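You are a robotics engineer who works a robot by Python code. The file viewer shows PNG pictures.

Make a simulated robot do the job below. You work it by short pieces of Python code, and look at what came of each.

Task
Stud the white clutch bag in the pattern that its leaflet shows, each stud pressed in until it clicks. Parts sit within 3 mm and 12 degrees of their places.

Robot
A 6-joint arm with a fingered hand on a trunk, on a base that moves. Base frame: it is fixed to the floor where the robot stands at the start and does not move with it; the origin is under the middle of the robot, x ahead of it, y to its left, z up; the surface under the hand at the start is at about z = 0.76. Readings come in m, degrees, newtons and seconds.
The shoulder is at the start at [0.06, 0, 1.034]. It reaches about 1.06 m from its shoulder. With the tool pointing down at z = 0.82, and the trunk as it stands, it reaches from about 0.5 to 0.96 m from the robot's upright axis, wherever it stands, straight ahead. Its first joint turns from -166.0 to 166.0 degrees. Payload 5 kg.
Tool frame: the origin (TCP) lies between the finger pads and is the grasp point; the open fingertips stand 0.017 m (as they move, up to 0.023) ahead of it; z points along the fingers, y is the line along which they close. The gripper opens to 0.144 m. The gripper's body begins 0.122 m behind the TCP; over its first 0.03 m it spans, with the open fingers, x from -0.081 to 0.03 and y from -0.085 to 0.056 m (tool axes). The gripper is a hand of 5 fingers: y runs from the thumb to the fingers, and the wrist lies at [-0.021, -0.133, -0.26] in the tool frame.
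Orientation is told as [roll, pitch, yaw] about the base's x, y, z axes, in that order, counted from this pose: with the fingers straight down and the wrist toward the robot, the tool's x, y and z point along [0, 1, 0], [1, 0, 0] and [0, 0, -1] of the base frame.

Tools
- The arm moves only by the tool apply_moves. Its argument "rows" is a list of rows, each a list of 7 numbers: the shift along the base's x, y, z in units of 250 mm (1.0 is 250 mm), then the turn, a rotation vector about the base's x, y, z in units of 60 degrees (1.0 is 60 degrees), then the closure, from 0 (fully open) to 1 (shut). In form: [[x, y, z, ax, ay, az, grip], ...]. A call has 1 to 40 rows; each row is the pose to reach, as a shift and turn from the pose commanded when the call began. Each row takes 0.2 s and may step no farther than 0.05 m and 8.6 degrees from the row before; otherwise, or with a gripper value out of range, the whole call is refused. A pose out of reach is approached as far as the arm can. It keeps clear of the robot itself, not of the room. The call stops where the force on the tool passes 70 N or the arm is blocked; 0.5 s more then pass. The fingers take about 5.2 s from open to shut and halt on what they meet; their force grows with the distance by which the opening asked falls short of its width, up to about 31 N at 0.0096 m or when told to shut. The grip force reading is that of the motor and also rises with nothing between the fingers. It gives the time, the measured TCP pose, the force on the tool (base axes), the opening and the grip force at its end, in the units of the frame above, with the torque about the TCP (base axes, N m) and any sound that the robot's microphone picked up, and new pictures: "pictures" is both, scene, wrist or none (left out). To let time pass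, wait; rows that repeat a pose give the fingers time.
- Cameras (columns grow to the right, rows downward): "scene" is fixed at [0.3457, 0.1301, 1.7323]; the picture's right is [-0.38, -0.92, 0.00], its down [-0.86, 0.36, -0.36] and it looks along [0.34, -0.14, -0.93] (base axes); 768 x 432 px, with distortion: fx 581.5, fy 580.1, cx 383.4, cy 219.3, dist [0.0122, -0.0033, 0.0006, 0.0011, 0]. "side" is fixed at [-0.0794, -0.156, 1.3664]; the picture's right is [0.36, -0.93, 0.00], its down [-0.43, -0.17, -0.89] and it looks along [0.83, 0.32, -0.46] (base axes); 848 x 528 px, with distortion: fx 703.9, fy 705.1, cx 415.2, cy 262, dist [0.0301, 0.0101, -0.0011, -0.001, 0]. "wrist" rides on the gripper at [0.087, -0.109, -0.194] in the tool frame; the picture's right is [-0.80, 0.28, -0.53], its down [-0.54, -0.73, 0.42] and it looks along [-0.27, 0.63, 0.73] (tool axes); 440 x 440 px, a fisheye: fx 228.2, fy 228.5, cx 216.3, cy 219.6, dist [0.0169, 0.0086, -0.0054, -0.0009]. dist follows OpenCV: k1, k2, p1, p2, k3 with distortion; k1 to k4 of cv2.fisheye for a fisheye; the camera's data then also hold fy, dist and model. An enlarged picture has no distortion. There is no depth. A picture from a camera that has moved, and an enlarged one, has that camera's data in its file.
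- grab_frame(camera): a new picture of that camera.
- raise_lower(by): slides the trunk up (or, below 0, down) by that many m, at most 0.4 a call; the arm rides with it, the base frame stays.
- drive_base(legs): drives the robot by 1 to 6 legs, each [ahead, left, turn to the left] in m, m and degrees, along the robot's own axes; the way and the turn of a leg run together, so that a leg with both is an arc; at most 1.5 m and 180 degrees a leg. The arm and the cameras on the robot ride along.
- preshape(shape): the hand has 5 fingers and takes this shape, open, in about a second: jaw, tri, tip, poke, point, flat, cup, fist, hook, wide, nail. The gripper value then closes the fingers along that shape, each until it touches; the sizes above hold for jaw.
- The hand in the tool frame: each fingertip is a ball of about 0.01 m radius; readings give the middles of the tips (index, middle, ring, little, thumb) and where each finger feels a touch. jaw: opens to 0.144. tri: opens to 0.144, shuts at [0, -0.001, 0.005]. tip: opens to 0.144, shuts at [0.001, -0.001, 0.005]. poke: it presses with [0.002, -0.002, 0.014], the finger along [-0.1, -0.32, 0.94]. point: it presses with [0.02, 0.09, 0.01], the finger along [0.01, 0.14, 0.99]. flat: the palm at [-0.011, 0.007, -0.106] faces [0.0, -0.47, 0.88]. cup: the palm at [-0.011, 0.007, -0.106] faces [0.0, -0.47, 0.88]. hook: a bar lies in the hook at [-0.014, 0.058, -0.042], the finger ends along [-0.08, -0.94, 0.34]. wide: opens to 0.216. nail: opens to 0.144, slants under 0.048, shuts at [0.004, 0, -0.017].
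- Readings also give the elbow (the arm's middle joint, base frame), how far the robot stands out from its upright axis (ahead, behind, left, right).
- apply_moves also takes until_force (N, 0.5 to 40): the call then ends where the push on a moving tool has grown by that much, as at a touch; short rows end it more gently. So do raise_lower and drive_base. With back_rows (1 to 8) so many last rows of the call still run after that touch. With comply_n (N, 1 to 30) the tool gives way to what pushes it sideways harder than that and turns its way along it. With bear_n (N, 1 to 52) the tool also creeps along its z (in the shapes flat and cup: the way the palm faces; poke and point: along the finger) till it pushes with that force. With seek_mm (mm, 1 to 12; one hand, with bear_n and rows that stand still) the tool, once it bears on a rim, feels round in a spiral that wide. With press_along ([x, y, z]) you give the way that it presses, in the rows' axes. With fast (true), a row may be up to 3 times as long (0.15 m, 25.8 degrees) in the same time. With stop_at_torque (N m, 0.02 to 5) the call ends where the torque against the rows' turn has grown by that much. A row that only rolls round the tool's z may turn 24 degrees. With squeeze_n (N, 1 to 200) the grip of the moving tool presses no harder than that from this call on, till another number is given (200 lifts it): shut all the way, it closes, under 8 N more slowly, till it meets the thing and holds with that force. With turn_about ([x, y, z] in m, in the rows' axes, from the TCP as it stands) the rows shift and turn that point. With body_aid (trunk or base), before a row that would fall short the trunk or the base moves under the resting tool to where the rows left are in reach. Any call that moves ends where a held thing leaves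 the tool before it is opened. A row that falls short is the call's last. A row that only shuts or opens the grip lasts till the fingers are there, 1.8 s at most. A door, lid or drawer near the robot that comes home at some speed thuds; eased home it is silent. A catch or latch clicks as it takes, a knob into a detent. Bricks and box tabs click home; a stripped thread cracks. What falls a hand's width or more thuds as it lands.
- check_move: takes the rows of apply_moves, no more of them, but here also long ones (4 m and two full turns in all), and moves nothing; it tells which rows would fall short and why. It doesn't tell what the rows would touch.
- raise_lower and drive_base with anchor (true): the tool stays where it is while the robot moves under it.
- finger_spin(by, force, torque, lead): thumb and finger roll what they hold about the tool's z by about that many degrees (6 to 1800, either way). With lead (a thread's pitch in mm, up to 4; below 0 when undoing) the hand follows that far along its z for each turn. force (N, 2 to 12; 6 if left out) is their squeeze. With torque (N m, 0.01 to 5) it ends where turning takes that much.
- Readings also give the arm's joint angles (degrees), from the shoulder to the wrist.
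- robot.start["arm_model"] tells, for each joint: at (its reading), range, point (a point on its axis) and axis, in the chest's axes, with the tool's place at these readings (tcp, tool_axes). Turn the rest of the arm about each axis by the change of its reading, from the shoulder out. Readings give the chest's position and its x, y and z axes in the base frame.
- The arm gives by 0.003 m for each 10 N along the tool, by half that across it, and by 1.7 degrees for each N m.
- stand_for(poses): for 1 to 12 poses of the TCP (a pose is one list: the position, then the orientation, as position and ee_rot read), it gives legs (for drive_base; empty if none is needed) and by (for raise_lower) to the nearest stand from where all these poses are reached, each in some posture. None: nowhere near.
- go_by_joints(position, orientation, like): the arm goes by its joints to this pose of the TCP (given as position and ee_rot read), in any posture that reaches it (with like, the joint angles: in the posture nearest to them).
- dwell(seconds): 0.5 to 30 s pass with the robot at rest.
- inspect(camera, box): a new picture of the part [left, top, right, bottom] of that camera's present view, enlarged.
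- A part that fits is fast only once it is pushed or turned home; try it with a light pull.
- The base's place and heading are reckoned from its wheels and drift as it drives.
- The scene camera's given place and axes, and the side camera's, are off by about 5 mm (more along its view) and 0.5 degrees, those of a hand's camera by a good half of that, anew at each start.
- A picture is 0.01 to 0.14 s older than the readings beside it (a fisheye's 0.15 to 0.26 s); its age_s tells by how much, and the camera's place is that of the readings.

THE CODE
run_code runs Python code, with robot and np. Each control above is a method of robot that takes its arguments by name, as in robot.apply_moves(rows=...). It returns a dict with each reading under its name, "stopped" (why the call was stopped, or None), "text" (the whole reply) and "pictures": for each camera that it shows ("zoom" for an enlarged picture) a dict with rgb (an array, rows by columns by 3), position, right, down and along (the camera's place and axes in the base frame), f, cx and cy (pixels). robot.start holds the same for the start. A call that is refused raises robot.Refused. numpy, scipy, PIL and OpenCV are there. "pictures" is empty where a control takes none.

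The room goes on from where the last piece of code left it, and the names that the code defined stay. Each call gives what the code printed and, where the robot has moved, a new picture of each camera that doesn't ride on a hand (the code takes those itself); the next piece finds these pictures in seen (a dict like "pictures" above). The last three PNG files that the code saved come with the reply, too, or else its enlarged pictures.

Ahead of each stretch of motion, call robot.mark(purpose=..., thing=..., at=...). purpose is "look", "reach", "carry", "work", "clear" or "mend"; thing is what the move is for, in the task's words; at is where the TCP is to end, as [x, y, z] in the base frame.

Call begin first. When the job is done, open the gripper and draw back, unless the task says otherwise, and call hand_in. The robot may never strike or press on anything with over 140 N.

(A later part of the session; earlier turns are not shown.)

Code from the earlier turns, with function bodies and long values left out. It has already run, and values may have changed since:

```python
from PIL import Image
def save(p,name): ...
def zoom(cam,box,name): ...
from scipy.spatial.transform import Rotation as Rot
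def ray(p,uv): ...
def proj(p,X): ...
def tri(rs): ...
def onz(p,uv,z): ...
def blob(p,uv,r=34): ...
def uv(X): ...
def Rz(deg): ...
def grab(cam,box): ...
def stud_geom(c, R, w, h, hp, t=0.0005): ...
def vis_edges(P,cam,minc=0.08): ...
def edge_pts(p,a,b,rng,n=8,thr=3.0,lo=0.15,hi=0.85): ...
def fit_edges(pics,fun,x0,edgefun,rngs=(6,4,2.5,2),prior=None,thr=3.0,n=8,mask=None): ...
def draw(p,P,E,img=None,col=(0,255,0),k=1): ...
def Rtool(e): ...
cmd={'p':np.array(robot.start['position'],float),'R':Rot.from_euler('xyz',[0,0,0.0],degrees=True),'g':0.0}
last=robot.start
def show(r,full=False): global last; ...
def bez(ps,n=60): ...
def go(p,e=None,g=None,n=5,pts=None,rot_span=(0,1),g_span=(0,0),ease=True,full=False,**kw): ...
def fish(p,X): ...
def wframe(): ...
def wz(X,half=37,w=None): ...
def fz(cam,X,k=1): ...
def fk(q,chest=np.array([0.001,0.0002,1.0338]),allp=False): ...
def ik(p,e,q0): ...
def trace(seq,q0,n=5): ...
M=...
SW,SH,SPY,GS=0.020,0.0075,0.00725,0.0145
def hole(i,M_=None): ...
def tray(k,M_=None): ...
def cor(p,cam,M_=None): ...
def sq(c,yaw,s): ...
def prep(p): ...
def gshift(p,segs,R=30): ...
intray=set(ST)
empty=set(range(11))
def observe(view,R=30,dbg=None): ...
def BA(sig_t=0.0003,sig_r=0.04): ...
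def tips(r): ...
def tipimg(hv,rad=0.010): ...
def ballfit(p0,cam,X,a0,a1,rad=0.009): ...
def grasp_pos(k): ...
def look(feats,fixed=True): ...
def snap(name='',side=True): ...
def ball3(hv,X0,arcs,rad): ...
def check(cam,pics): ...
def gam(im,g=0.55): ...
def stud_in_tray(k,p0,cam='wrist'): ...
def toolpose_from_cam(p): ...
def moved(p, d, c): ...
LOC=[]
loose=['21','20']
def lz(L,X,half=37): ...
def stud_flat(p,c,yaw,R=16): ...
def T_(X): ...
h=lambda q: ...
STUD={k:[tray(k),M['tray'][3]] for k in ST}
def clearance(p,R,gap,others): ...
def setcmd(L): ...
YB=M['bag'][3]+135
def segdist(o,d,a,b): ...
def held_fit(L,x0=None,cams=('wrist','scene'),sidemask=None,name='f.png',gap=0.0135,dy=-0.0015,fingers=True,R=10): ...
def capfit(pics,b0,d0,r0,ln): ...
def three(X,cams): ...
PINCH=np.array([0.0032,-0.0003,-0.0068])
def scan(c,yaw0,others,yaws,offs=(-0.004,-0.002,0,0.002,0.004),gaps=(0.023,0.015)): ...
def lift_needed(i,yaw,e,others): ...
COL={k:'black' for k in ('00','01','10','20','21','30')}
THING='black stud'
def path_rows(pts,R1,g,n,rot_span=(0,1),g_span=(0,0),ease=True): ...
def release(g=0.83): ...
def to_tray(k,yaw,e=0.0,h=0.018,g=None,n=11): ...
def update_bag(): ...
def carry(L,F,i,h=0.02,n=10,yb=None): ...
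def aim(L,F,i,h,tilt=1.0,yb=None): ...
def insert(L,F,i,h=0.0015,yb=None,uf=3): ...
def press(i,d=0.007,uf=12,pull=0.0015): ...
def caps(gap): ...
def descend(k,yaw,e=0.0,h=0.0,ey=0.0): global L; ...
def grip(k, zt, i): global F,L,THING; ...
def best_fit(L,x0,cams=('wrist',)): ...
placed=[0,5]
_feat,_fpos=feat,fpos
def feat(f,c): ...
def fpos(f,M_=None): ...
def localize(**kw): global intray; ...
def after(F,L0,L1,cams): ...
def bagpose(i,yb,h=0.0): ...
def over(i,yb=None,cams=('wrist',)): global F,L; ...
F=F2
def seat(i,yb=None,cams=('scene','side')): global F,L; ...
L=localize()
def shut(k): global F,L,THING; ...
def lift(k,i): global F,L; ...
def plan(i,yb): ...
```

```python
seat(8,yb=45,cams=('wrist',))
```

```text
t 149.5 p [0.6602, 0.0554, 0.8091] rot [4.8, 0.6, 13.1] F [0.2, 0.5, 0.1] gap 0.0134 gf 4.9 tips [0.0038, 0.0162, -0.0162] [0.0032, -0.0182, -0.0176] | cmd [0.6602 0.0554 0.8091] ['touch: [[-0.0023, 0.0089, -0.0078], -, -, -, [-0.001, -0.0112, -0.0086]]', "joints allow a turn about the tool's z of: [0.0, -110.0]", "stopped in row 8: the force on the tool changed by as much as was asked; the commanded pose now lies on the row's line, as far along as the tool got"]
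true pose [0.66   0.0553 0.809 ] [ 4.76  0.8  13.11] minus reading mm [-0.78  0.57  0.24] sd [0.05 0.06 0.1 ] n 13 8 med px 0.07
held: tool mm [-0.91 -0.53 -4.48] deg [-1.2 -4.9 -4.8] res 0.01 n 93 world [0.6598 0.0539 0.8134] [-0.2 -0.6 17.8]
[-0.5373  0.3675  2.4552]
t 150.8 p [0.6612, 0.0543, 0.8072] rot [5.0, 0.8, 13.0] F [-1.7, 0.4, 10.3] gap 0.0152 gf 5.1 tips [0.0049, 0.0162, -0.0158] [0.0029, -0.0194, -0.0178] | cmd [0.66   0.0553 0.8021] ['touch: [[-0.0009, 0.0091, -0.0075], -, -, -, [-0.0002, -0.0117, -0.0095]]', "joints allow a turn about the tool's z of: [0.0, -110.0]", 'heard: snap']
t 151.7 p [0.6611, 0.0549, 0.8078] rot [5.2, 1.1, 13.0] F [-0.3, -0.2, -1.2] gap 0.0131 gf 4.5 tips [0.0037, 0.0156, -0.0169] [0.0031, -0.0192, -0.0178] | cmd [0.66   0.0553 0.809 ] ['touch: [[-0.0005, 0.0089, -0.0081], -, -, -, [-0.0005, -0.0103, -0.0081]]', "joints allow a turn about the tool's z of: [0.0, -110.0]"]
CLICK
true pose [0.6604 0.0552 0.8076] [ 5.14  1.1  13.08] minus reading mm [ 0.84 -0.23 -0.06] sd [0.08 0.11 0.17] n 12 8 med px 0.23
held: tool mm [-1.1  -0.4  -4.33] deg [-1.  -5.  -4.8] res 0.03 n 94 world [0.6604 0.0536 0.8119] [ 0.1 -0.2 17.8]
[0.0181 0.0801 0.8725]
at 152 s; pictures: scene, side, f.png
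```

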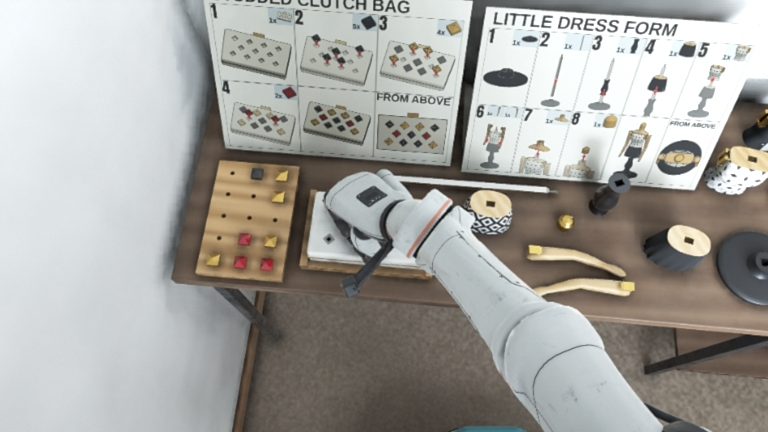

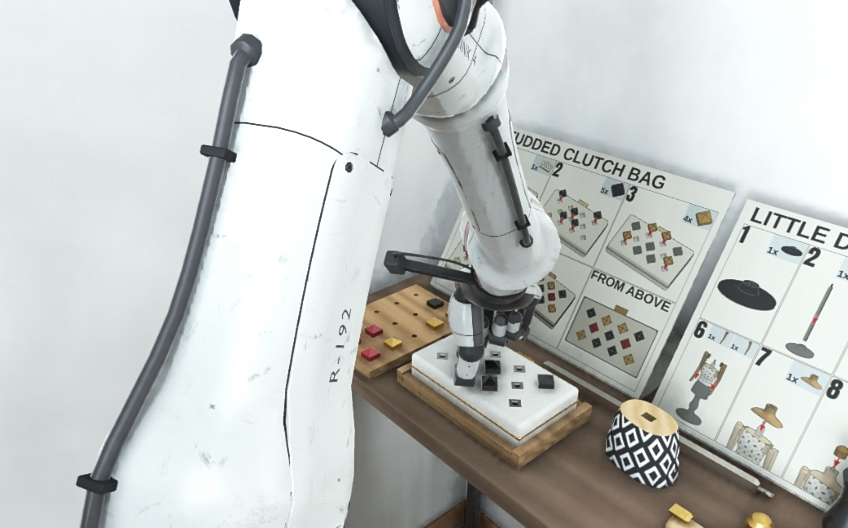

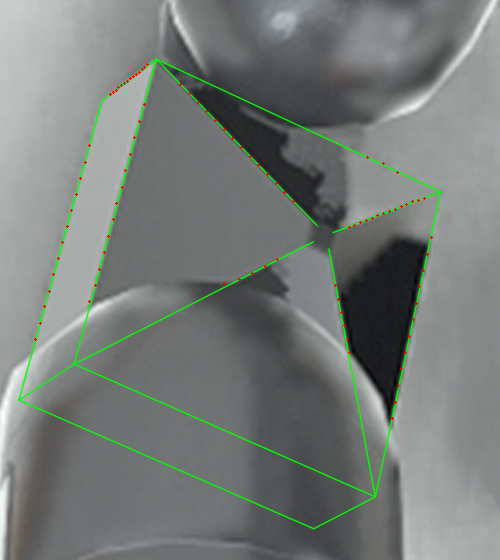

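```python
def thumb_pts(gap):
    bt,ip,_,_=caps(gap)['thumb'];d=(ip-bt)*[1,1,0];d/=np.linalg.norm(d);ax=np.array([-d[1],d[0],0]);P=[]
    for t in np.linspace(0,6.283,24):
        for s in (-0.013,0,0.013): P.append(ip+ax*s+0.0123*(d*np.cos(t)+np.array([0,0,1])*np.sin(t)))
        for z in np.linspace(0,0.035,6): P.append(ip+[0,-0.1*z,-z]+0.012*np.array([np.cos(t),np.sin(t),0]))
    return np.array(P)
def bag_clear(p,R,gap):
    P=(thumb_pts(gap)@R.T+p-hole(5))@Rz(M['bag'][3])
    def box(h,top): return np.linalg.norm(np.maximum(np.c_[abs(P[:,0])-h[0],abs(P[:,1])-h[1],P[:,2]-top],0),axis=1).min()
    return round(float(box((0.061,0.101),0))*1000,1),round(float(box((0.072,0.113),0.7825-0.811))*1000,1)
for k,gone,yaws in (('12',[],(56,62,68)),('02',['12'],(34,38,42)),('32',['12','02'],(30,34,38,42)),('40',['12','02','32'],(36,39)),('42',['12','02','32','40'],(34,38)),('31',['12','02','32','40'],(56,62))):
    for yaw in yaws:
        R=Rtool([0,0,yaw]);row=[]
        for e in (-0.004,-0.002,0,0.002):
            p=STUD[k][0]-R@(PINCH+[e,0,0])+[0,0,0.002]
            row.append((min(clearance(p,R,0.024,[STUD[j] for j in intray if j!=k and j not in gone]).values()),)+bag_clear(p,R,0.024))
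        print(k,yaw,row)
```

```text
12 56 [(20.4, 2.5, 2.0), (18.5, 2.3, 1.9), (16.6, 2.1, 1.9), (14.8, 1.9, 1.9)]
12 62 [(24.9, 1.4, 1.9), (23.0, 1.4, 1.9), (21.1, 1.4, 1.9), (19.1, 1.4, 1.9)]
12 68 [(25.6, 0.8, 1.9), (23.7, 1.0, 1.9), (21.8, 1.2, 1.9), (19.9, 1.4, 1.9)]
02 34 [(-0.7, 10.2, 5.0), (0.6, 10.3, 4.3), (2.1, 10.4, 3.8), (3.7, 10.6, 4.1)]
02 38 [(-1.8, 10.5, 4.0), (-0.9, 10.2, 4.4), (0.3, 9.5, 4.9), (1.8, 9.2, 4.3)]
02 42 [(-2.8, 8.9, 4.4), (-2.0, 8.8, 4.0), (-1.1, 9.2, 3.6), (0.0, 10.0, 3.2)]
32 30 [(0.8, 6.8, 3.2), (2.3, 5.8, 3.0), (4.0, 4.7, 2.6), (5.7, 3.6, 2.0)]
32 34 [(-0.7, 5.6, 3.0), (0.6, 4.7, 2.8), (2.1, 3.7, 2.2), (3.7, 2.8, 1.9)]
32 38 [(-1.8, 4.7, 2.9), (-0.9, 3.9, 2.4), (0.3, 3.0, 2.0), (1.8, 2.2, 1.9)]
32 42 [(-2.8, 4.1, 2.6), (-2.0, 3.4, 2.2), (-1.1, 2.7, 2.0), (0.0, 2.0, 1.9)]
40 36 [(1.5, 100.3, 87.3), (0.2, 99.0, 86.2), (-0.9, 97.7, 85.0), (-1.8, 96.5, 84.0)]
40 39 [(0.3, 98.9, 86.2), (-0.8, 97.7, 85.3), (-1.7, 96.6, 84.3), (-2.6, 95.5, 83.4)]
42 34 [(-0.7, 27.8, 13.9), (0.6, 25.9, 11.9), (2.1, 23.9, 10.0), (1.7, 21.9, 8.0)]
42 38 [(-1.8, 23.4, 10.1), (-0.9, 21.5, 8.1), (0.3, 19.5, 6.3), (1.8, 17.5, 4.6)]
31 56 [(16.8, 48.2, 38.6), (18.7, 48.0, 38.4), (20.5, 47.8, 38.2), (22.4, 47.6, 38.0)]
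31 62 [(19.8, 47.3, 37.3), (21.6, 47.3, 37.3), (23.5, 47.3, 37.3), (25.4, 47.3, 37.3)]
at 152 s; pictures: none, as the robot has not moved
```

```python
release()
r=to_tray('02',37,e=-0.001,h=0.02)
update_bag();L=localize()
r=descend('02',37,-0.001,0.0012);hv=snap()
```

```text
t 153.2 p [0.6608, 0.0549, 0.8079] rot [5.2, 1.0, 13.0] F [0.5, -0.6, -0.3] gap 0.0243 gf 0.1 tips [0.0034, 0.0231, -0.0161] [0.0032, -0.0237, -0.0184] | cmd [0.66   0.0553 0.809 ] ['mean force: [0.11, 0.1, -0.69]', "joints allow a turn about the tool's z of: [0.0, -110.0]"]
t 155.9 p [0.8413, 0.1267, 0.7875] rot [0.2, 0.1, 36.8] F [0.0, -0.2, 0.4] gap 0.0244 gf 0.0 tips [0.0034, 0.0231, -0.0161] [0.0032, -0.0237, -0.0184] | cmd [0.8402 0.1258 0.7885] ["joints allow a turn about the tool's z of: [20.0, -30.0]"]
bag moved mm [0.4  0.51] deg -0.11 n 11 med res mm 0.02
true pose [0.8408 0.1267 0.7868] [ 0.38  0.23 36.9 ] minus reading mm [-1.03 -0.41 -0.78] sd [0.05 0.07 0.28] n 7 5 med px 0.11
stud [  0.8385   0.1275 -27.6878] off mm [-0.09  0.16] res 0.24
in tool mm [ 2.  -1.3 11.5]
t 157.3 p [0.8402, 0.1245, 0.7697] rot [-0.1, -0.1, 36.7] F [0.2, -0.4, -0.3] gap 0.0244 gf 0.1 tips [0.0034, 0.0231, -0.0161] [0.0032, -0.0237, -0.0184] | cmd [0.8401 0.1259 0.7697] ["joints allow a turn about the tool's z of: [20.0, -30.0]"]
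true pose [0.84   0.1253 0.7726] [-0.03 -0.15 36.85] minus reading mm [ 0.23 -0.36  1.28] sd [0.05 0.04 0.17] n 6 5 med px 0.17
stud in tool mm [ 2.6  0.2 -2.7]
at 157 s; pictures: scene, side, s.png
```

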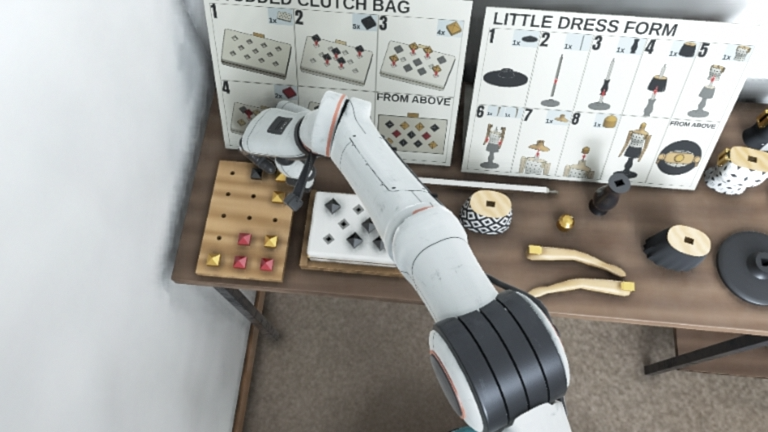

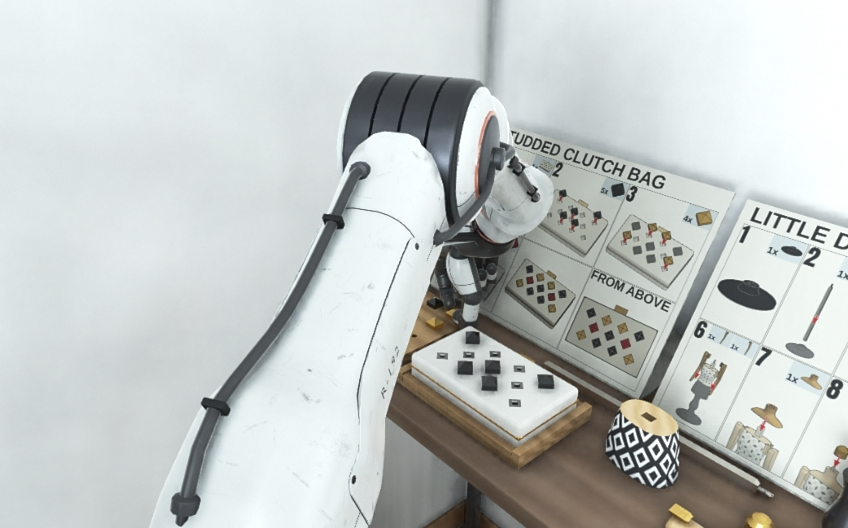

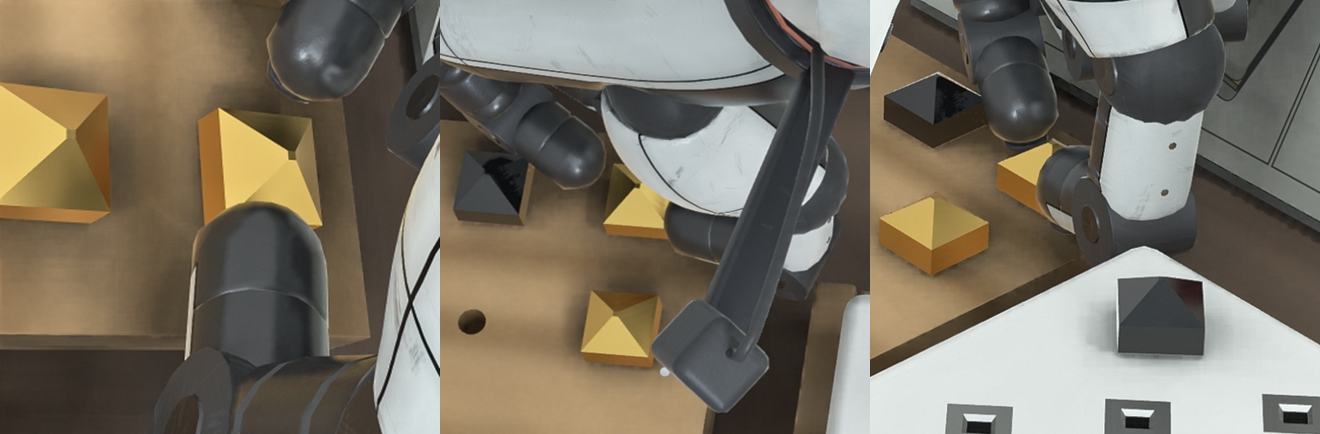

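```python
def idx_ball(hv):
    X=L['p']+L['R']@[0.0035,0.0232,-0.016]
    hh=dict(hv);hh['r']={'position':L['p'],'ee_rot':L['e']}
    return ball3(hh,X,{'scene':(-30,120),'side':(0,170)},0.0094)
Image.fromarray(idx_ball(hv)).save('a.png')
for LL in LOC[-2:]:
    print([(f,(proj(moved(cor(p0,'wrist'),LL['d'],LL['c']),fpos(f))-q).round(1).tolist()) for p0,f,q,m in LL['view']['obs']])
check('scene',[fz('scene',tray('31')),fz('scene',tray('12'))])
```

```text
ball [0.857  0.1421 0.7868] r 9.282622820796684 tool [  3.2006  23.7299 -14.1523] 0.38246756459956227
[('12', [0.5, 0.5]), ('b0', [-0.1, -0.4]), ('32', [-0.0, 0.1]), ('41', [-0.1, -0.2]), ('40', [-0.1, 0.1]), ('41', [-0.1, -0.2]), ('40', [0.0, 0.1])]
[('12', [0.4, 0.2]), ('32', [0.2, 0.0]), ('b0', [-0.2, -0.2]), ('41', [-0.3, -0.3]), ('40', [-0.1, 0.1]), ('40', [-0.0, 0.1])]
scene [('31', 0.23), ('32', 0.21), ('40', 0.24), ('41', 0.22), ('42', 0.25), ('01', 0.23), ('02', 0.24), ('12', 0.02)]
31 [-0.02 -0.07]; 32 [-0.04 -0.01]; 40 [-0.02  0.06]; 41 [-0.04  0.07]; 42 [-0.05  0.04]; 01 [0.37 0.48]; 02 [-0.05 -0.09]; 12 [ 0.01 -0.  ];
at 157 s; pictures: a.png
```

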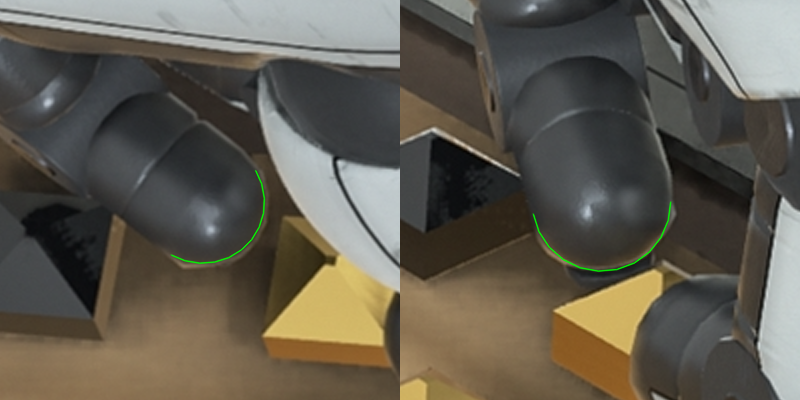

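```python
BST={}
def measure_placed(show_=False):
    ims=[]
    for i in placed:
        pics=[]
        for cam in ('scene','side'):
            p0=fz(cam,hole(i)+[0,0,0.005]);p=dict(cor(p0,cam));p['rgb']=gam(p['rgb'],0.7);prep(p)
            P,ef=feat('b%d'%i,hole(i))
            try:
                x,m,ob=fit_edges([p],lambda x:stud_geom(np.r_[x[:2],hole(i)[2]],Rz(x[2]),SW,SH,SPY),np.r_[hole(i)[:2],M['bag'][3]+135],ef,rngs=(4,2.5),thr=2)
                if m<0.45 and sum(len(o[3]) for o in ob)>0.62*8*len(ef(P,p['position'])): pics.append(p)
            except Exception: pass
        if not pics: print(i,'hidden');continue
        fun=lambda x:stud_geom(x[:3],Rz(x[3]),SW,SH,SPY)
        x,m,ob=fit_edges(pics,fun,np.r_[hole(i),M['bag'][3]+135],ef,rngs=(4,2.5,2),thr=2,n=12,prior=lambda x:np.array([(x[2]-hole(i)[2])/(0.005 if len(pics)==2 else 1e-5)]))
        d=(x[:3]-hole(i))@Rz(M['bag'][3]);print(i,'cams',len(pics),'off mm',(d*1000).round(2),'turn',(x[3]-M['bag'][3]-135).round(1),round(m,2))
        if len(pics)==2 or i not in BST: BST[i]=d
def fpos(f,M_=None):
    if isinstance(f,str) and f[0]=='b': i=int(f[1:]);return hole(i,M_)+Rz(M['bag'][3])@BST.get(i,np.zeros(3))
    return _fpos(f,M_)
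measure_placed()
def shut(k,dz=0.0):
    global L,F,THING
    THING=COL[k]+' stud';s=T_(STUD[k][0])/1000;setcmd(L)
    rows=([[0,0,dz/0.25,0,0,0,cmd['g']]] if dz else [])+[[0,0,dz/0.25,0,0,0,1.0]];cmd['g']=1.0;cmd['p']=cmd['p']+[0,0,dz]
    show(robot.apply_moves(rows=[[float(v) for v in r_] for r_ in rows],squeeze_n=5))
    yw=-((STUD[k][1]-L['e'][2]+45)%90-45)
    L=localize();F=best_fit(L,[s[0],-0.0008,-0.0055,0,0,yw*0.5-1])
L=localize()
shut('02',-0.0012)
```

```text
0 cams 2 off mm [ 0.02 -0.02  0.63] turn 1.3 0.24
5 cams 2 off mm [-0.04 -0.03  0.68] turn -0.1 0.24
9 cams 2 off mm [ 0.   -0.    0.58] turn 0.0 0.25
3 cams 1 off mm [ 0.76  0.55 -0.  ] turn -0.5 0.24
8 cams 2 off mm [-0.03 -0.04  0.6 ] turn 0.6 0.25
true pose [0.84   0.1252 0.7726] [ 0.01  0.06 36.87] minus reading mm [ 0.2  -0.44  1.29] sd [0.07 0.07 0.21] n 5 4 med px 0.05
t 158.6 p [0.8408, 0.1261, 0.769] rot [-0.1, -0.2, 36.7] F [0.9, -1.0, 1.8] gap 0.0153 gf 5.2 tips [0.0045, 0.0166, -0.0168] [0.0024, -0.0185, -0.0179] | cmd [0.84   0.1252 0.7714] ['touch: [[-0.0013, 0.0101, -0.0094], -, -, -, [0.0045, -0.0109, -0.0121]]', "joints allow a turn about the tool's z of: [10.0, -30.0]"]
true pose [0.8398 0.1256 0.7687] [-0.06  0.11 36.84] minus reading mm [ 0.34  0.61 -0.52] sd [0.07 0.07 0.21] n 5 4 med px 0.03
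held: tool mm [ 2.42 -0.32 -7.54] deg [  0.3  -0.1 -10.3] res 0.01 n 93 world [0.8381 0.1273 0.7763] [-0.1  0.4 47.1]
at 159 s; pictures: scene, side, f.png
```

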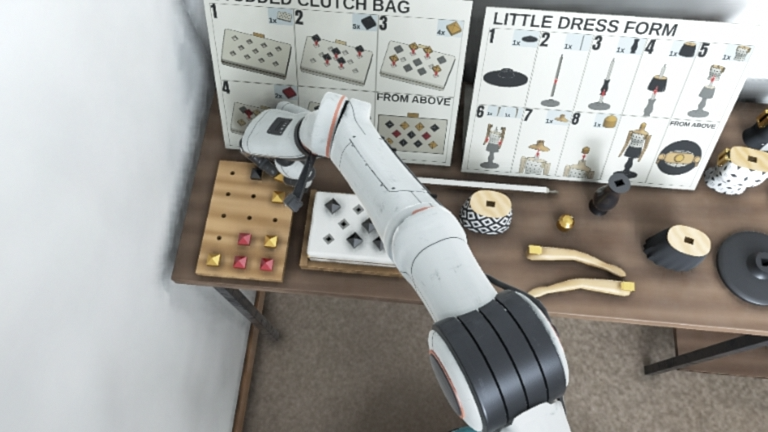

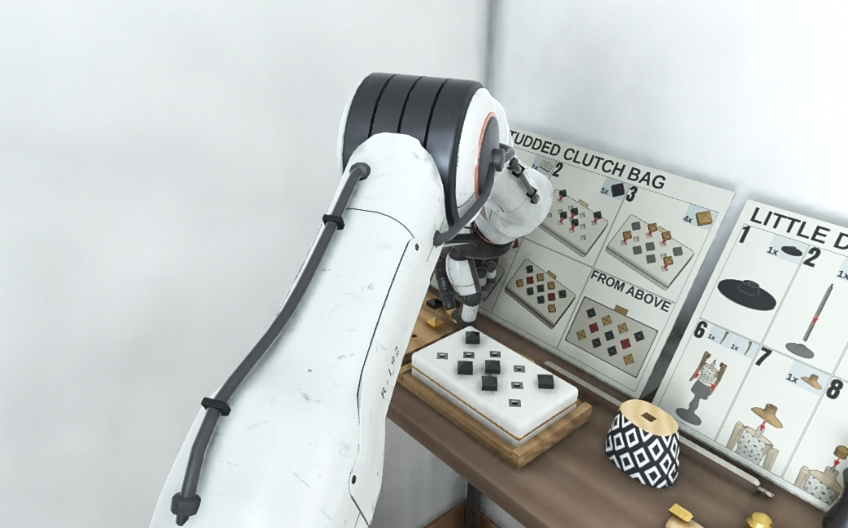

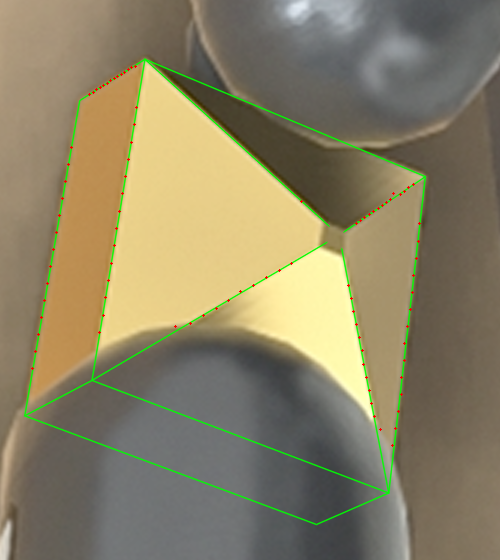

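```python
lift('02',2);plan(2,45)
ok=0.0115<last['finger_gap']<0.02 and abs(F['x'][4])<12 and F['x'][2]<-0.0028
if ok: over(2,yb=45);hv=snap()
```

```text
t 159.7 p [0.8409, 0.1252, 0.7872] rot [-0.1, -0.1, 36.7] F [0.1, 1.0, 0.0] gap 0.0147 gf 5.1 tips [0.0045, 0.0166, -0.0168] [0.0024, -0.0185, -0.0179] | cmd [0.8398 0.1256 0.7867] ['touch: [[-0.001, 0.0093, -0.0081], -, -, -, [-0.0001, -0.0109, -0.0076]]', "joints allow a turn about the tool's z of: [20.0, -30.0]"]
true pose [0.8394 0.1256 0.7857] [-0.09  0.05 36.89] minus reading mm [-0.19  0.17  0.12] sd [0.08 0.06 0.23] n 5 4 med px 0.03
held: tool mm [ 2.17 -0.52 -5.05] deg [-1.8 -4.8 -6.5] res 0.02 n 101 world [0.8377 0.1271 0.7908] [-5.  -1.4 43.5]
[ 0.692 -0.013  0.856] [ 4.7  2.  10.8] [  9.  24.   0. 105.  32.  28. -57.] 0.0 0.056 0.056
[ 0.692 -0.013  0.806] [ 4.7  2.  10.8] [  9.  28.   0. 106.  43.  23. -66.] 0.0 0.045 0.045
clear {'thumb': 12.6, 'index': 21.4} {'thumb': 13.2, 'index': 24.3}
every row is in reach
fingertips at the last pose, as now bent (base frame): [[0.71, -0.008, 0.823], [0.695, -0.033, 0.887], [0.696, -0.057, 0.895], [0.698, -0.074, 0.901], [0.675, -0.016, 0.826]]
t 162.5 p [0.693, -0.0149, 0.826] rot [4.6, 2.0, 10.9] F [-0.2, 0.2, -0.9] gap 0.0131 gf 5.0 tips [0.0045, 0.0166, -0.0168] [0.0042, -0.019, -0.0177] | cmd [ 0.6923 -0.0135  0.8258] ['touch: [[-0.001, 0.01, -0.0084], -, -, -, [-0.0022, -0.0092, -0.007]]', "joints allow a turn about the tool's z of: [0.0, -100.0]"]
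[8.7, 26.2, 0.0, 105.6, 37.8, 24.6, -61.9]
true pose [ 0.6929 -0.0139  0.8277] [ 4.71  1.96 10.98] minus reading mm [0.08 0.05 1.43] sd [0.06 0.05 0.19] n 11 7 med px 0.11
held: tool mm [ 2.05 -0.04 -4.43] deg [-1.7 -6.2 -4.1] res 0.04 n 111 world [ 0.6927 -0.0122  0.8323] [-1.4  0.2 15. ]
tip-hole [ 1.0398 -0.6118 12.9845]
at 163 s; pictures: scene, side, f.png, s.png
```

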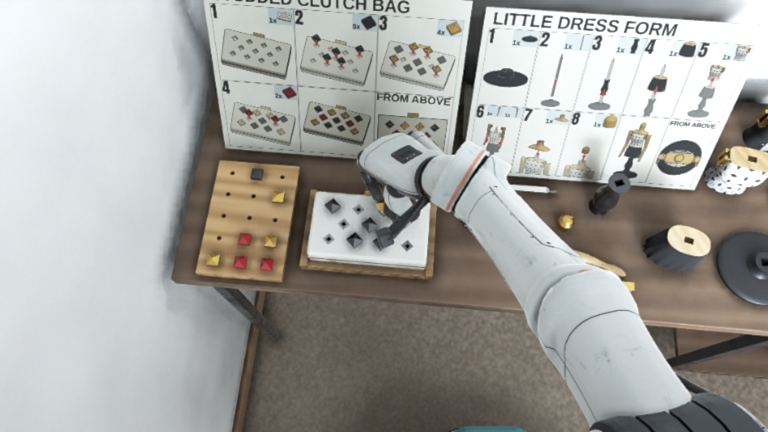

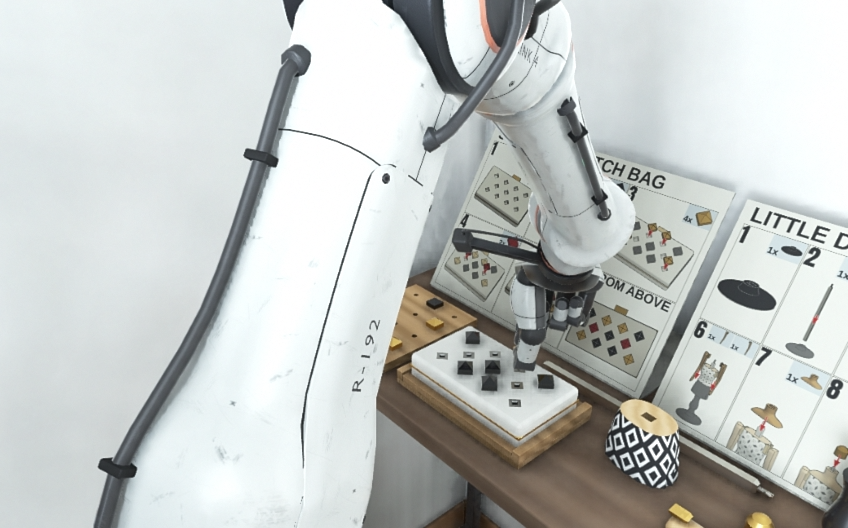

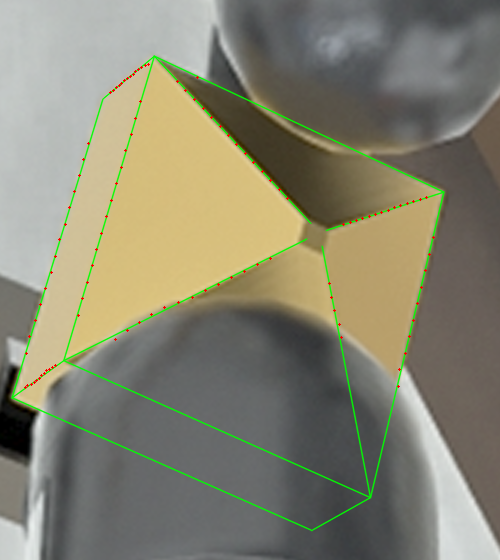

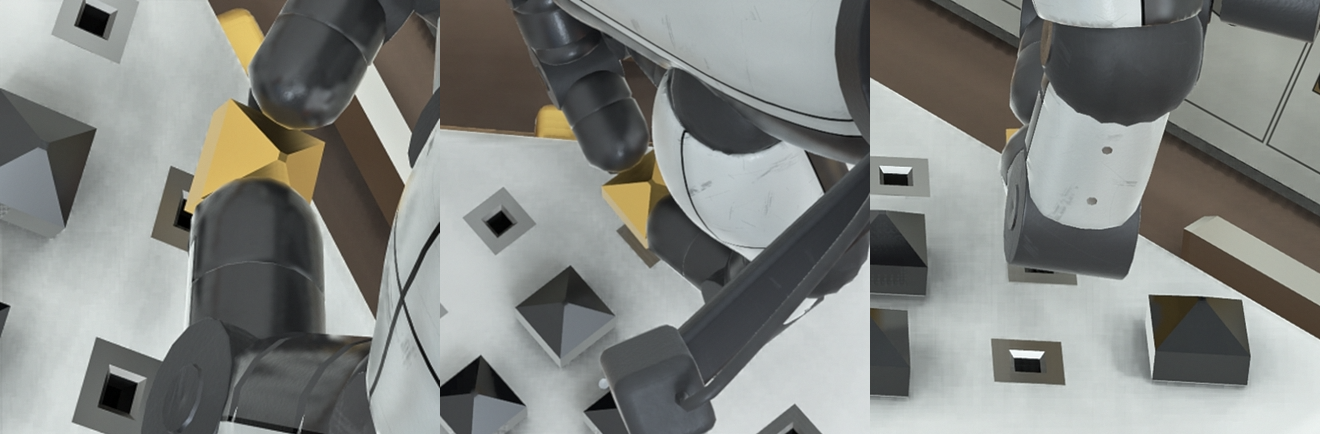

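```python
def seat(i,yb=None,cams=('scene','side')):
    global L,F
    r=insert(L,F,i,yb=yb,h=0.002);empty.discard(i)
    L=localize()
    x0=np.r_[(hole(i)+[0,0,0.002]-L['p'])@L['R'],F['x'][3:]] if 'wrist' not in cams else F['x']
    F=held_fit(L,x0,cams=cams);d=(F['c']-hole(i))*1000;print(d)
    if d[2]<5 and np.hypot(d[0],d[1])<1.3:
        setcmd(L);ok=press(i,d=0.0042+d[2]/1000,pull=min(0,0.0024-d[2]/1000))
        L=localize();F=held_fit(L,np.r_[(hole(i)+[0,0,0.0006]-L['p'])@L['R'],F['x'][3:]],cams=cams);print((F['c']-hole(i))*1000)
        if ok: placed.append(i);BST[i]=np.array([0,0,0.0006])
        return ok
BST[3]=np.array([0,0,0.0006])
ok=seat(2,yb=45,cams=('wrist',))
```

```text
t 164.3 p [0.6913, -0.0137, 0.809] rot [6.1, 1.8, 12.8] F [-1.6, 0.8, 1.4] gap 0.0131 gf 5.1 tips [0.0045, 0.0166, -0.0168] [0.0042, -0.019, -0.0177] | cmd [ 0.6919 -0.0133  0.8084] ['touch: [[-0.0021, 0.0104, -0.0085], -, -, -, [-0.0008, -0.0111, -0.0083]]', "joints allow a turn about the tool's z of: [10.0, -100.0]"]
true pose [ 0.6916 -0.0131  0.809 ] [ 6.34  1.6  12.89] minus reading mm [-1.08 -0.16 -0.13] sd [0.07 0.02 0.18] n 10 7 med px 0.13
held: tool mm [ 2.13 -0.06 -4.45] deg [-1.7 -6.3 -4.1] res 0.01 n 114 world [ 0.6913 -0.0115  0.8137] [ 0.  -0.3 16.9]
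[-0.4067  0.263   2.7057]
t 165.5 p [0.6939, -0.0131, 0.8067] rot [6.3, 1.4, 12.9] F [-1.8, 1.3, 10.4] gap 0.0151 gf 5.5 tips [0.0045, 0.0166, -0.0168] [0.0042, -0.019, -0.0177] | cmd [ 0.6916 -0.0131  0.8021] ['touch: [[-0.0011, 0.0088, -0.0091], -, -, -, [-0.0003, -0.0117, -0.009]]', "joints allow a turn about the tool's z of: [10.0, -100.0]", 'heard: snap']
t 166.3 p [0.6922, -0.013, 0.8071] rot [6.2, 1.7, 12.8] F [-0.1, 1.1, 1.1] gap 0.0132 gf 4.8 tips [0.0045, 0.0166, -0.0168] [0.0042, -0.019, -0.0177] | cmd [ 0.6916 -0.0131  0.8087] ['touch: [[-0.0012, 0.0099, -0.0077], -, -, -, [0.0009, -0.0097, -0.0078]]', "joints allow a turn about the tool's z of: [10.0, -100.0]"]
CLICK
true pose [ 0.6918 -0.0133  0.8069] [ 6.3   1.57 12.9 ] minus reading mm [ 1.08  0.87 -0.12] sd [0.07 0.02 0.17] n 11 7 med px 0.12
held: tool mm [ 2.37 -0.33 -5.29] deg [-1.5 -6.3 -3.8] res 0.01 n 115 world [ 0.6912 -0.0116  0.8124] [ 0.  -0.2 16.6]
[-0.4266  0.1675  1.4131]
at 166 s; pictures: scene, side, f.png
```

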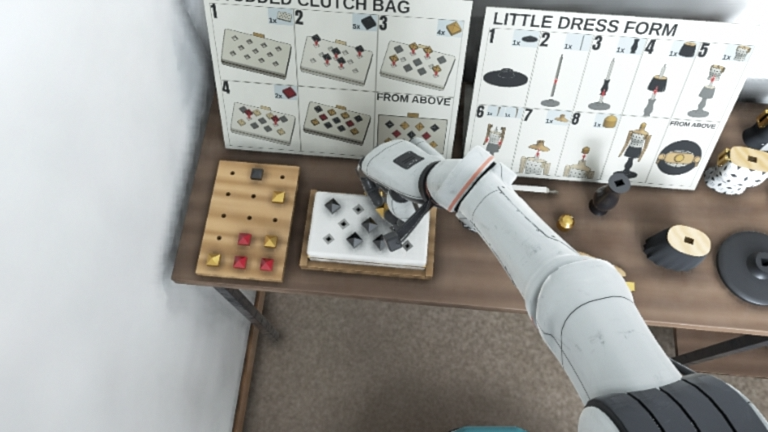

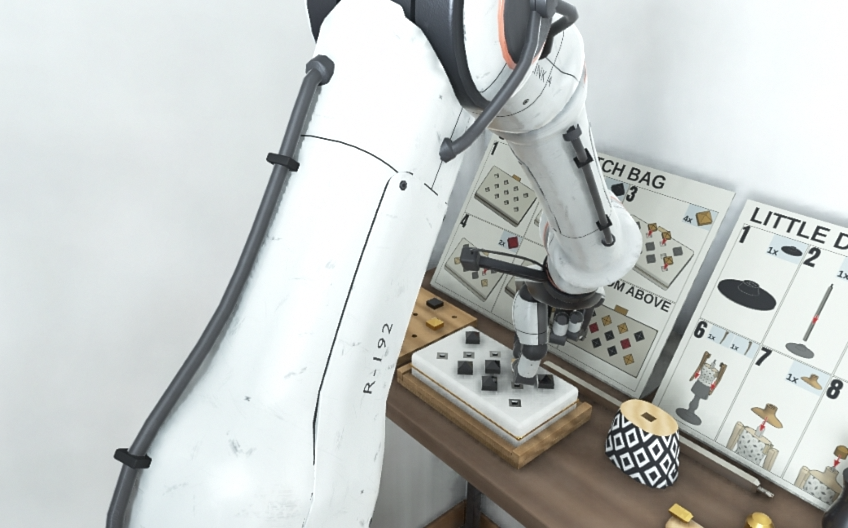

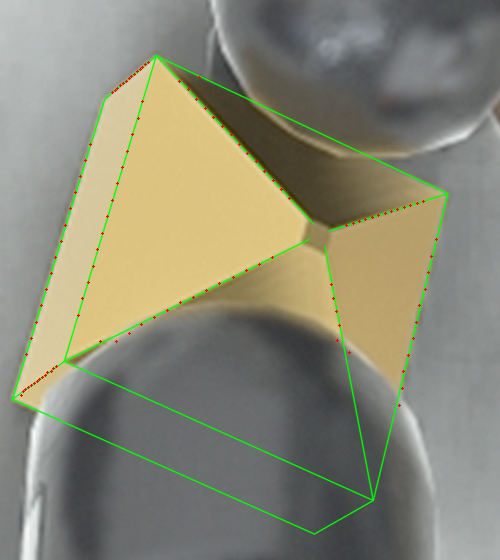

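```python
_loc2=localize
def localize(**kw):
    L=_loc2(**kw);L['z']=(L['p'][2]+L['c'][2]+last['position'][2])/3;return L
def descend(k,yaw,e=0.0,h=0.0,ey=0.0):
    global L
    c,y,im=stud_flat(lz(L,STUD[k][0]),*STUD[k]);print('in tool mm',T_(c),'z',round(L['z'],4))
    if np.linalg.norm(c-STUD[k][0])<0.003: STUD[k]=[c,y]
    c=STUD[k][0];setcmd(L);cmd['p'][2]=L['z']
    gp=c-Rtool([0,0,yaw])@(PINCH+[e,ey,0])+[0,0,h];dz=cmd['p'][2]-gp[2]
    r=go(gp,[0,0,yaw],n=6,pts=bez([cmd['p'],gp+[0,0,dz*0.85],gp]),until_force=2.5)
    if k not in loose: loose.append(k)
    L=localize();print('stud in tool mm',T_(c),'nail height',round((L['z']+0.0068-c[2])*1000,1),'bag',bag_clear(L['p'],L['R'],0.0245));return r
release()
r=to_tray('32',35,e=-0.002,h=0.022)
update_bag();measure_placed();L=localize();print('bag',bag_clear(L['p'],L['R'],0.0245))
r=descend('32',35,-0.002,0.0015);hv=snap()
```

```text
t 167.8 p [0.6924, -0.0144, 0.8076] rot [6.2, 1.6, 12.8] F [-0.3, 0.2, -0.3] gap 0.0248 gf 0.0 tips [0.0026, 0.0232, -0.0141] [0.0032, -0.0237, -0.0174] | cmd [ 0.6916 -0.0131  0.8087] ['mean force: [0.46, 0.34, -0.29]', "joints allow a turn about the tool's z of: [10.0, -100.0]"]
t 170.4 p [0.7276, 0.1853, 0.7896] rot [-0.2, 0.1, 35.2] F [0.1, -0.2, 0.6] gap 0.0248 gf 0.1 tips [0.0026, 0.0232, -0.0141] [0.0032, -0.0237, -0.0174] | cmd [0.7279 0.1849 0.7905] ["joints allow a turn about the tool's z of: [10.0, -90.0]"]
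bag moved mm [ 0.   -0.19] deg -0.02 n 7 med res mm 0.0
0 cams 1 off mm [ 0.76  0.7  -0.  ] turn 1.2 0.23
5 cams 1 off mm [ 0.71  0.65 -0.  ] turn -0.0 0.24
9 cams 1 off mm [ 0.61  0.55 -0.  ] turn 0.2 0.24
3 cams 2 off mm [0.04 0.07 0.64] turn -0.6 0.23
8 cams 1 off mm [ 0.62  0.6  -0.  ] turn 0.6 0.25
2 cams 2 off mm [0.01 0.02 0.64] turn -0.6 0.24
true pose [0.7275 0.1848 0.7904] [-0.14  0.22 35.36] minus reading mm [-1.12  0.21  1.93] sd [0.04 0.04 0.06] n 9 6 med px 0.08
bag (4.5, 22.1)
stud [  0.727    0.1856 -27.587 ] off mm [-0.   -0.11] res 0.24
in tool mm [ 0.9  0.1 15.1] z 0.7895
t 172.0 p [0.7293, 0.1854, 0.7697] rot [-0.1, 0.1, 34.6] F [-0.3, 0.0, 0.5] gap 0.0249 gf 0.2 tips [0.0026, 0.0232, -0.0141] [0.0032, -0.0237, -0.0174] | cmd [0.7279 0.1848 0.77  ] ["joints allow a turn about the tool's z of: [10.0, -90.0]"]
true pose [0.7282 0.1851 0.7702] [-0.02  0.23 34.76] minus reading mm [-1.13  0.78 -0.62] sd [0.08 0.03 0.07] n 5 5 med px 0.09
stud in tool mm [ 1.  -0.7 -5. ] nail height 1.8 bag (4.1, 2.4)
at 172 s; pictures: scene, side, s.png
```

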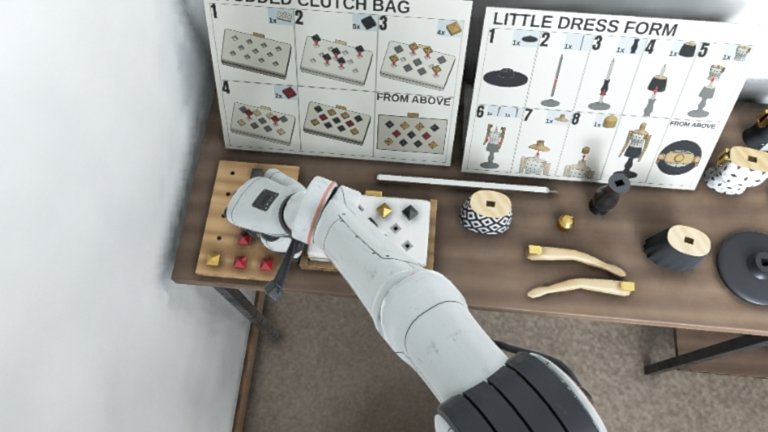

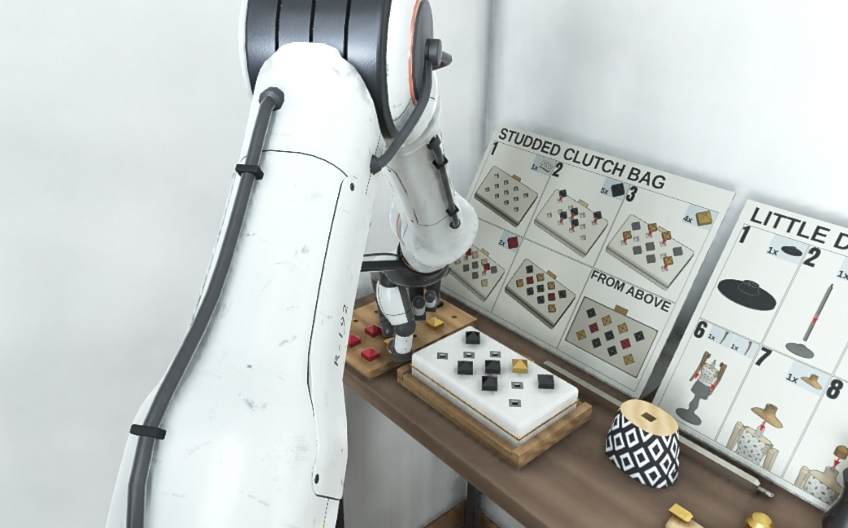

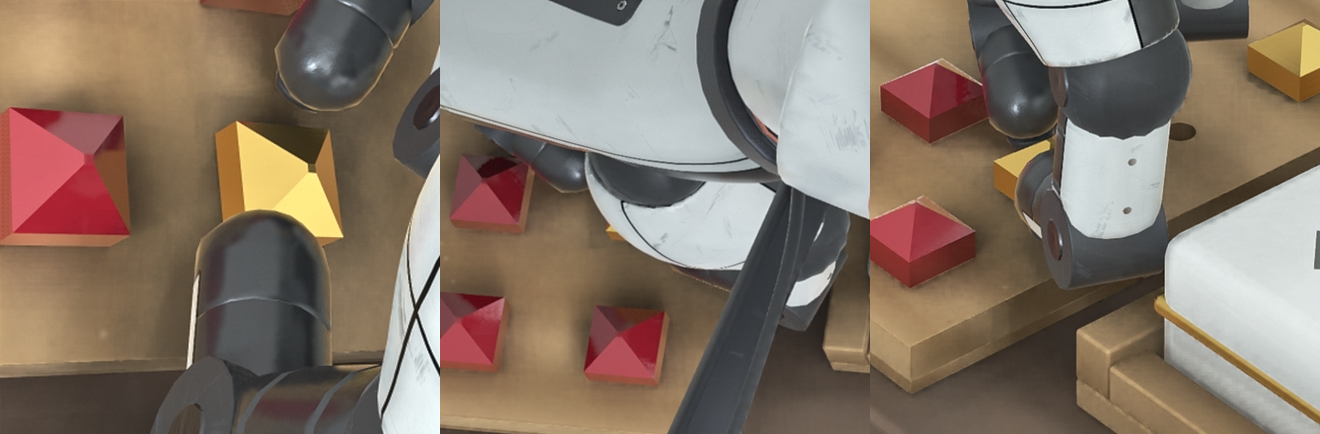

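```python
def fetch(k,i,yb,dz=0.0,cams=('wrist',)):
    shut(k,dz)
    if not(0.0115<last['finger_gap']<0.0185 and abs(F['x'][5])<15 and abs(F['x'][3:5]).max()<6): print('STOP after shut');return False
    lift(k,i);plan(i,yb)
    if not(0.0115<last['finger_gap']<0.02 and abs(F['x'][4])<12 and F['x'][2]<-0.0028): print('STOP after lift');return False
    over(i,yb=yb,cams=cams);return True
if fetch('32',10,45): hv=snap()
```

```text
t 173.1 p [0.7293, 0.1852, 0.77] rot [-0.1, 0.1, 34.6] F [0.5, 0.5, 1.7] gap 0.0172 gf 5.2 tips [0.0058, 0.017, -0.0175] [0.0045, -0.019, -0.0183] | cmd [0.7282 0.1851 0.7702] ['mean force: [-0.33, -0.09, 0.75]', 'touch: [[-0.0009, 0.01, -0.0088], -, -, -, [0.0052, -0.0107, -0.0121]]', "joints allow a turn about the tool's z of: [10.0, -90.0]"]
true pose [0.7285 0.1849 0.7698] [-0.08  0.18 34.77] minus reading mm [-0.95  0.63 -1.35] sd [0.07 0.03 0.07] n 5 5 med px 0.17
held: tool mm [ 1.52 -0.43 -6.48] deg [-0.   0.1 -7.7] res 0.02 n 86 world [0.7273 0.186  0.7763] [ 0.1  0.2 42.5]
t 174.3 p [0.7282, 0.1834, 0.7884] rot [-0.1, 0.1, 34.6] F [0.2, 0.3, -0.4] gap 0.0148 gf 4.9 tips [0.0043, 0.0167, -0.0151] [0.0038, -0.0191, -0.0183] | cmd [0.7285 0.1849 0.7878] ['touch: [[-0.0013, 0.0095, -0.008], -, -, -, [-0.0014, -0.0109, -0.008]]', "joints allow a turn about the tool's z of: [10.0, -90.0]"]
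true pose [0.7288 0.184  0.7861] [-0.08  0.13 34.73] minus reading mm [ 0.84  0.14 -1.43] sd [0.04 0.04 0.06] n 9 6 med px 0.12
held: tool mm [ 1.24 -0.95 -5.37] deg [ 0.3 -3.1 -5.1] res 0.01 n 93 world [0.7273 0.1845 0.7915] [-3.1  0.5 39.9]
[ 0.621 -0.025  0.856] [ 3.1 -0.1 12.1] [ 11.  14.   0. 120.  48.  24. -75.] 0.0 0.046 0.042
[ 0.621 -0.025  0.806] [ 3.1 -0.1 12.1] [ 11.  19.   0. 121.  66.  20. -93.] 0.0 0.037 0.037
clear {'thumb': 32.4, 'index': 11.6} {'thumb': 36.8, 'index': 8.7}
every row is in reach
fingertips at the last pose, as now bent (base frame): [[0.637, -0.018, 0.824], [0.62, -0.041, 0.888], [0.622, -0.066, 0.896], [0.624, -0.082, 0.903], [0.602, -0.025, 0.826]]
t 177.1 p [0.6206, -0.0242, 0.8285] rot [3.2, -0.4, 12.3] F [-0.2, -0.4, -0.1] gap 0.0146 gf 5.4 tips [0.0041, 0.0168, -0.0159] [0.0038, -0.0191, -0.0183] | cmd [ 0.621  -0.0246  0.8256] ['touch: [[-0.0021, 0.0095, -0.008], -, -, -, [-0.0016, -0.0108, -0.0085]]', "joints allow a turn about the tool's z of: [10.0, -100.0]"]
[11.5, 16.5, 0.0, 121.0, 59.3, 21.3, -86.3]
true pose [ 0.6209 -0.0249  0.8286] [ 3.31 -0.5  12.22] minus reading mm [0.26 0.39 1.51] sd [0.15 0.04 0.21] n 18 11 med px 0.14
held: tool mm [ 0.94 -0.62 -4.35] deg [-1.5 -4.9 -6.1] res 0.01 n 91 world [ 0.6201 -0.0244  0.833 ] [-1.8 -2.  18.3]
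tip-hole [ 0.5245 -0.6275 13.7024]
at 177 s; pictures: scene, side, f.png, s.png
```

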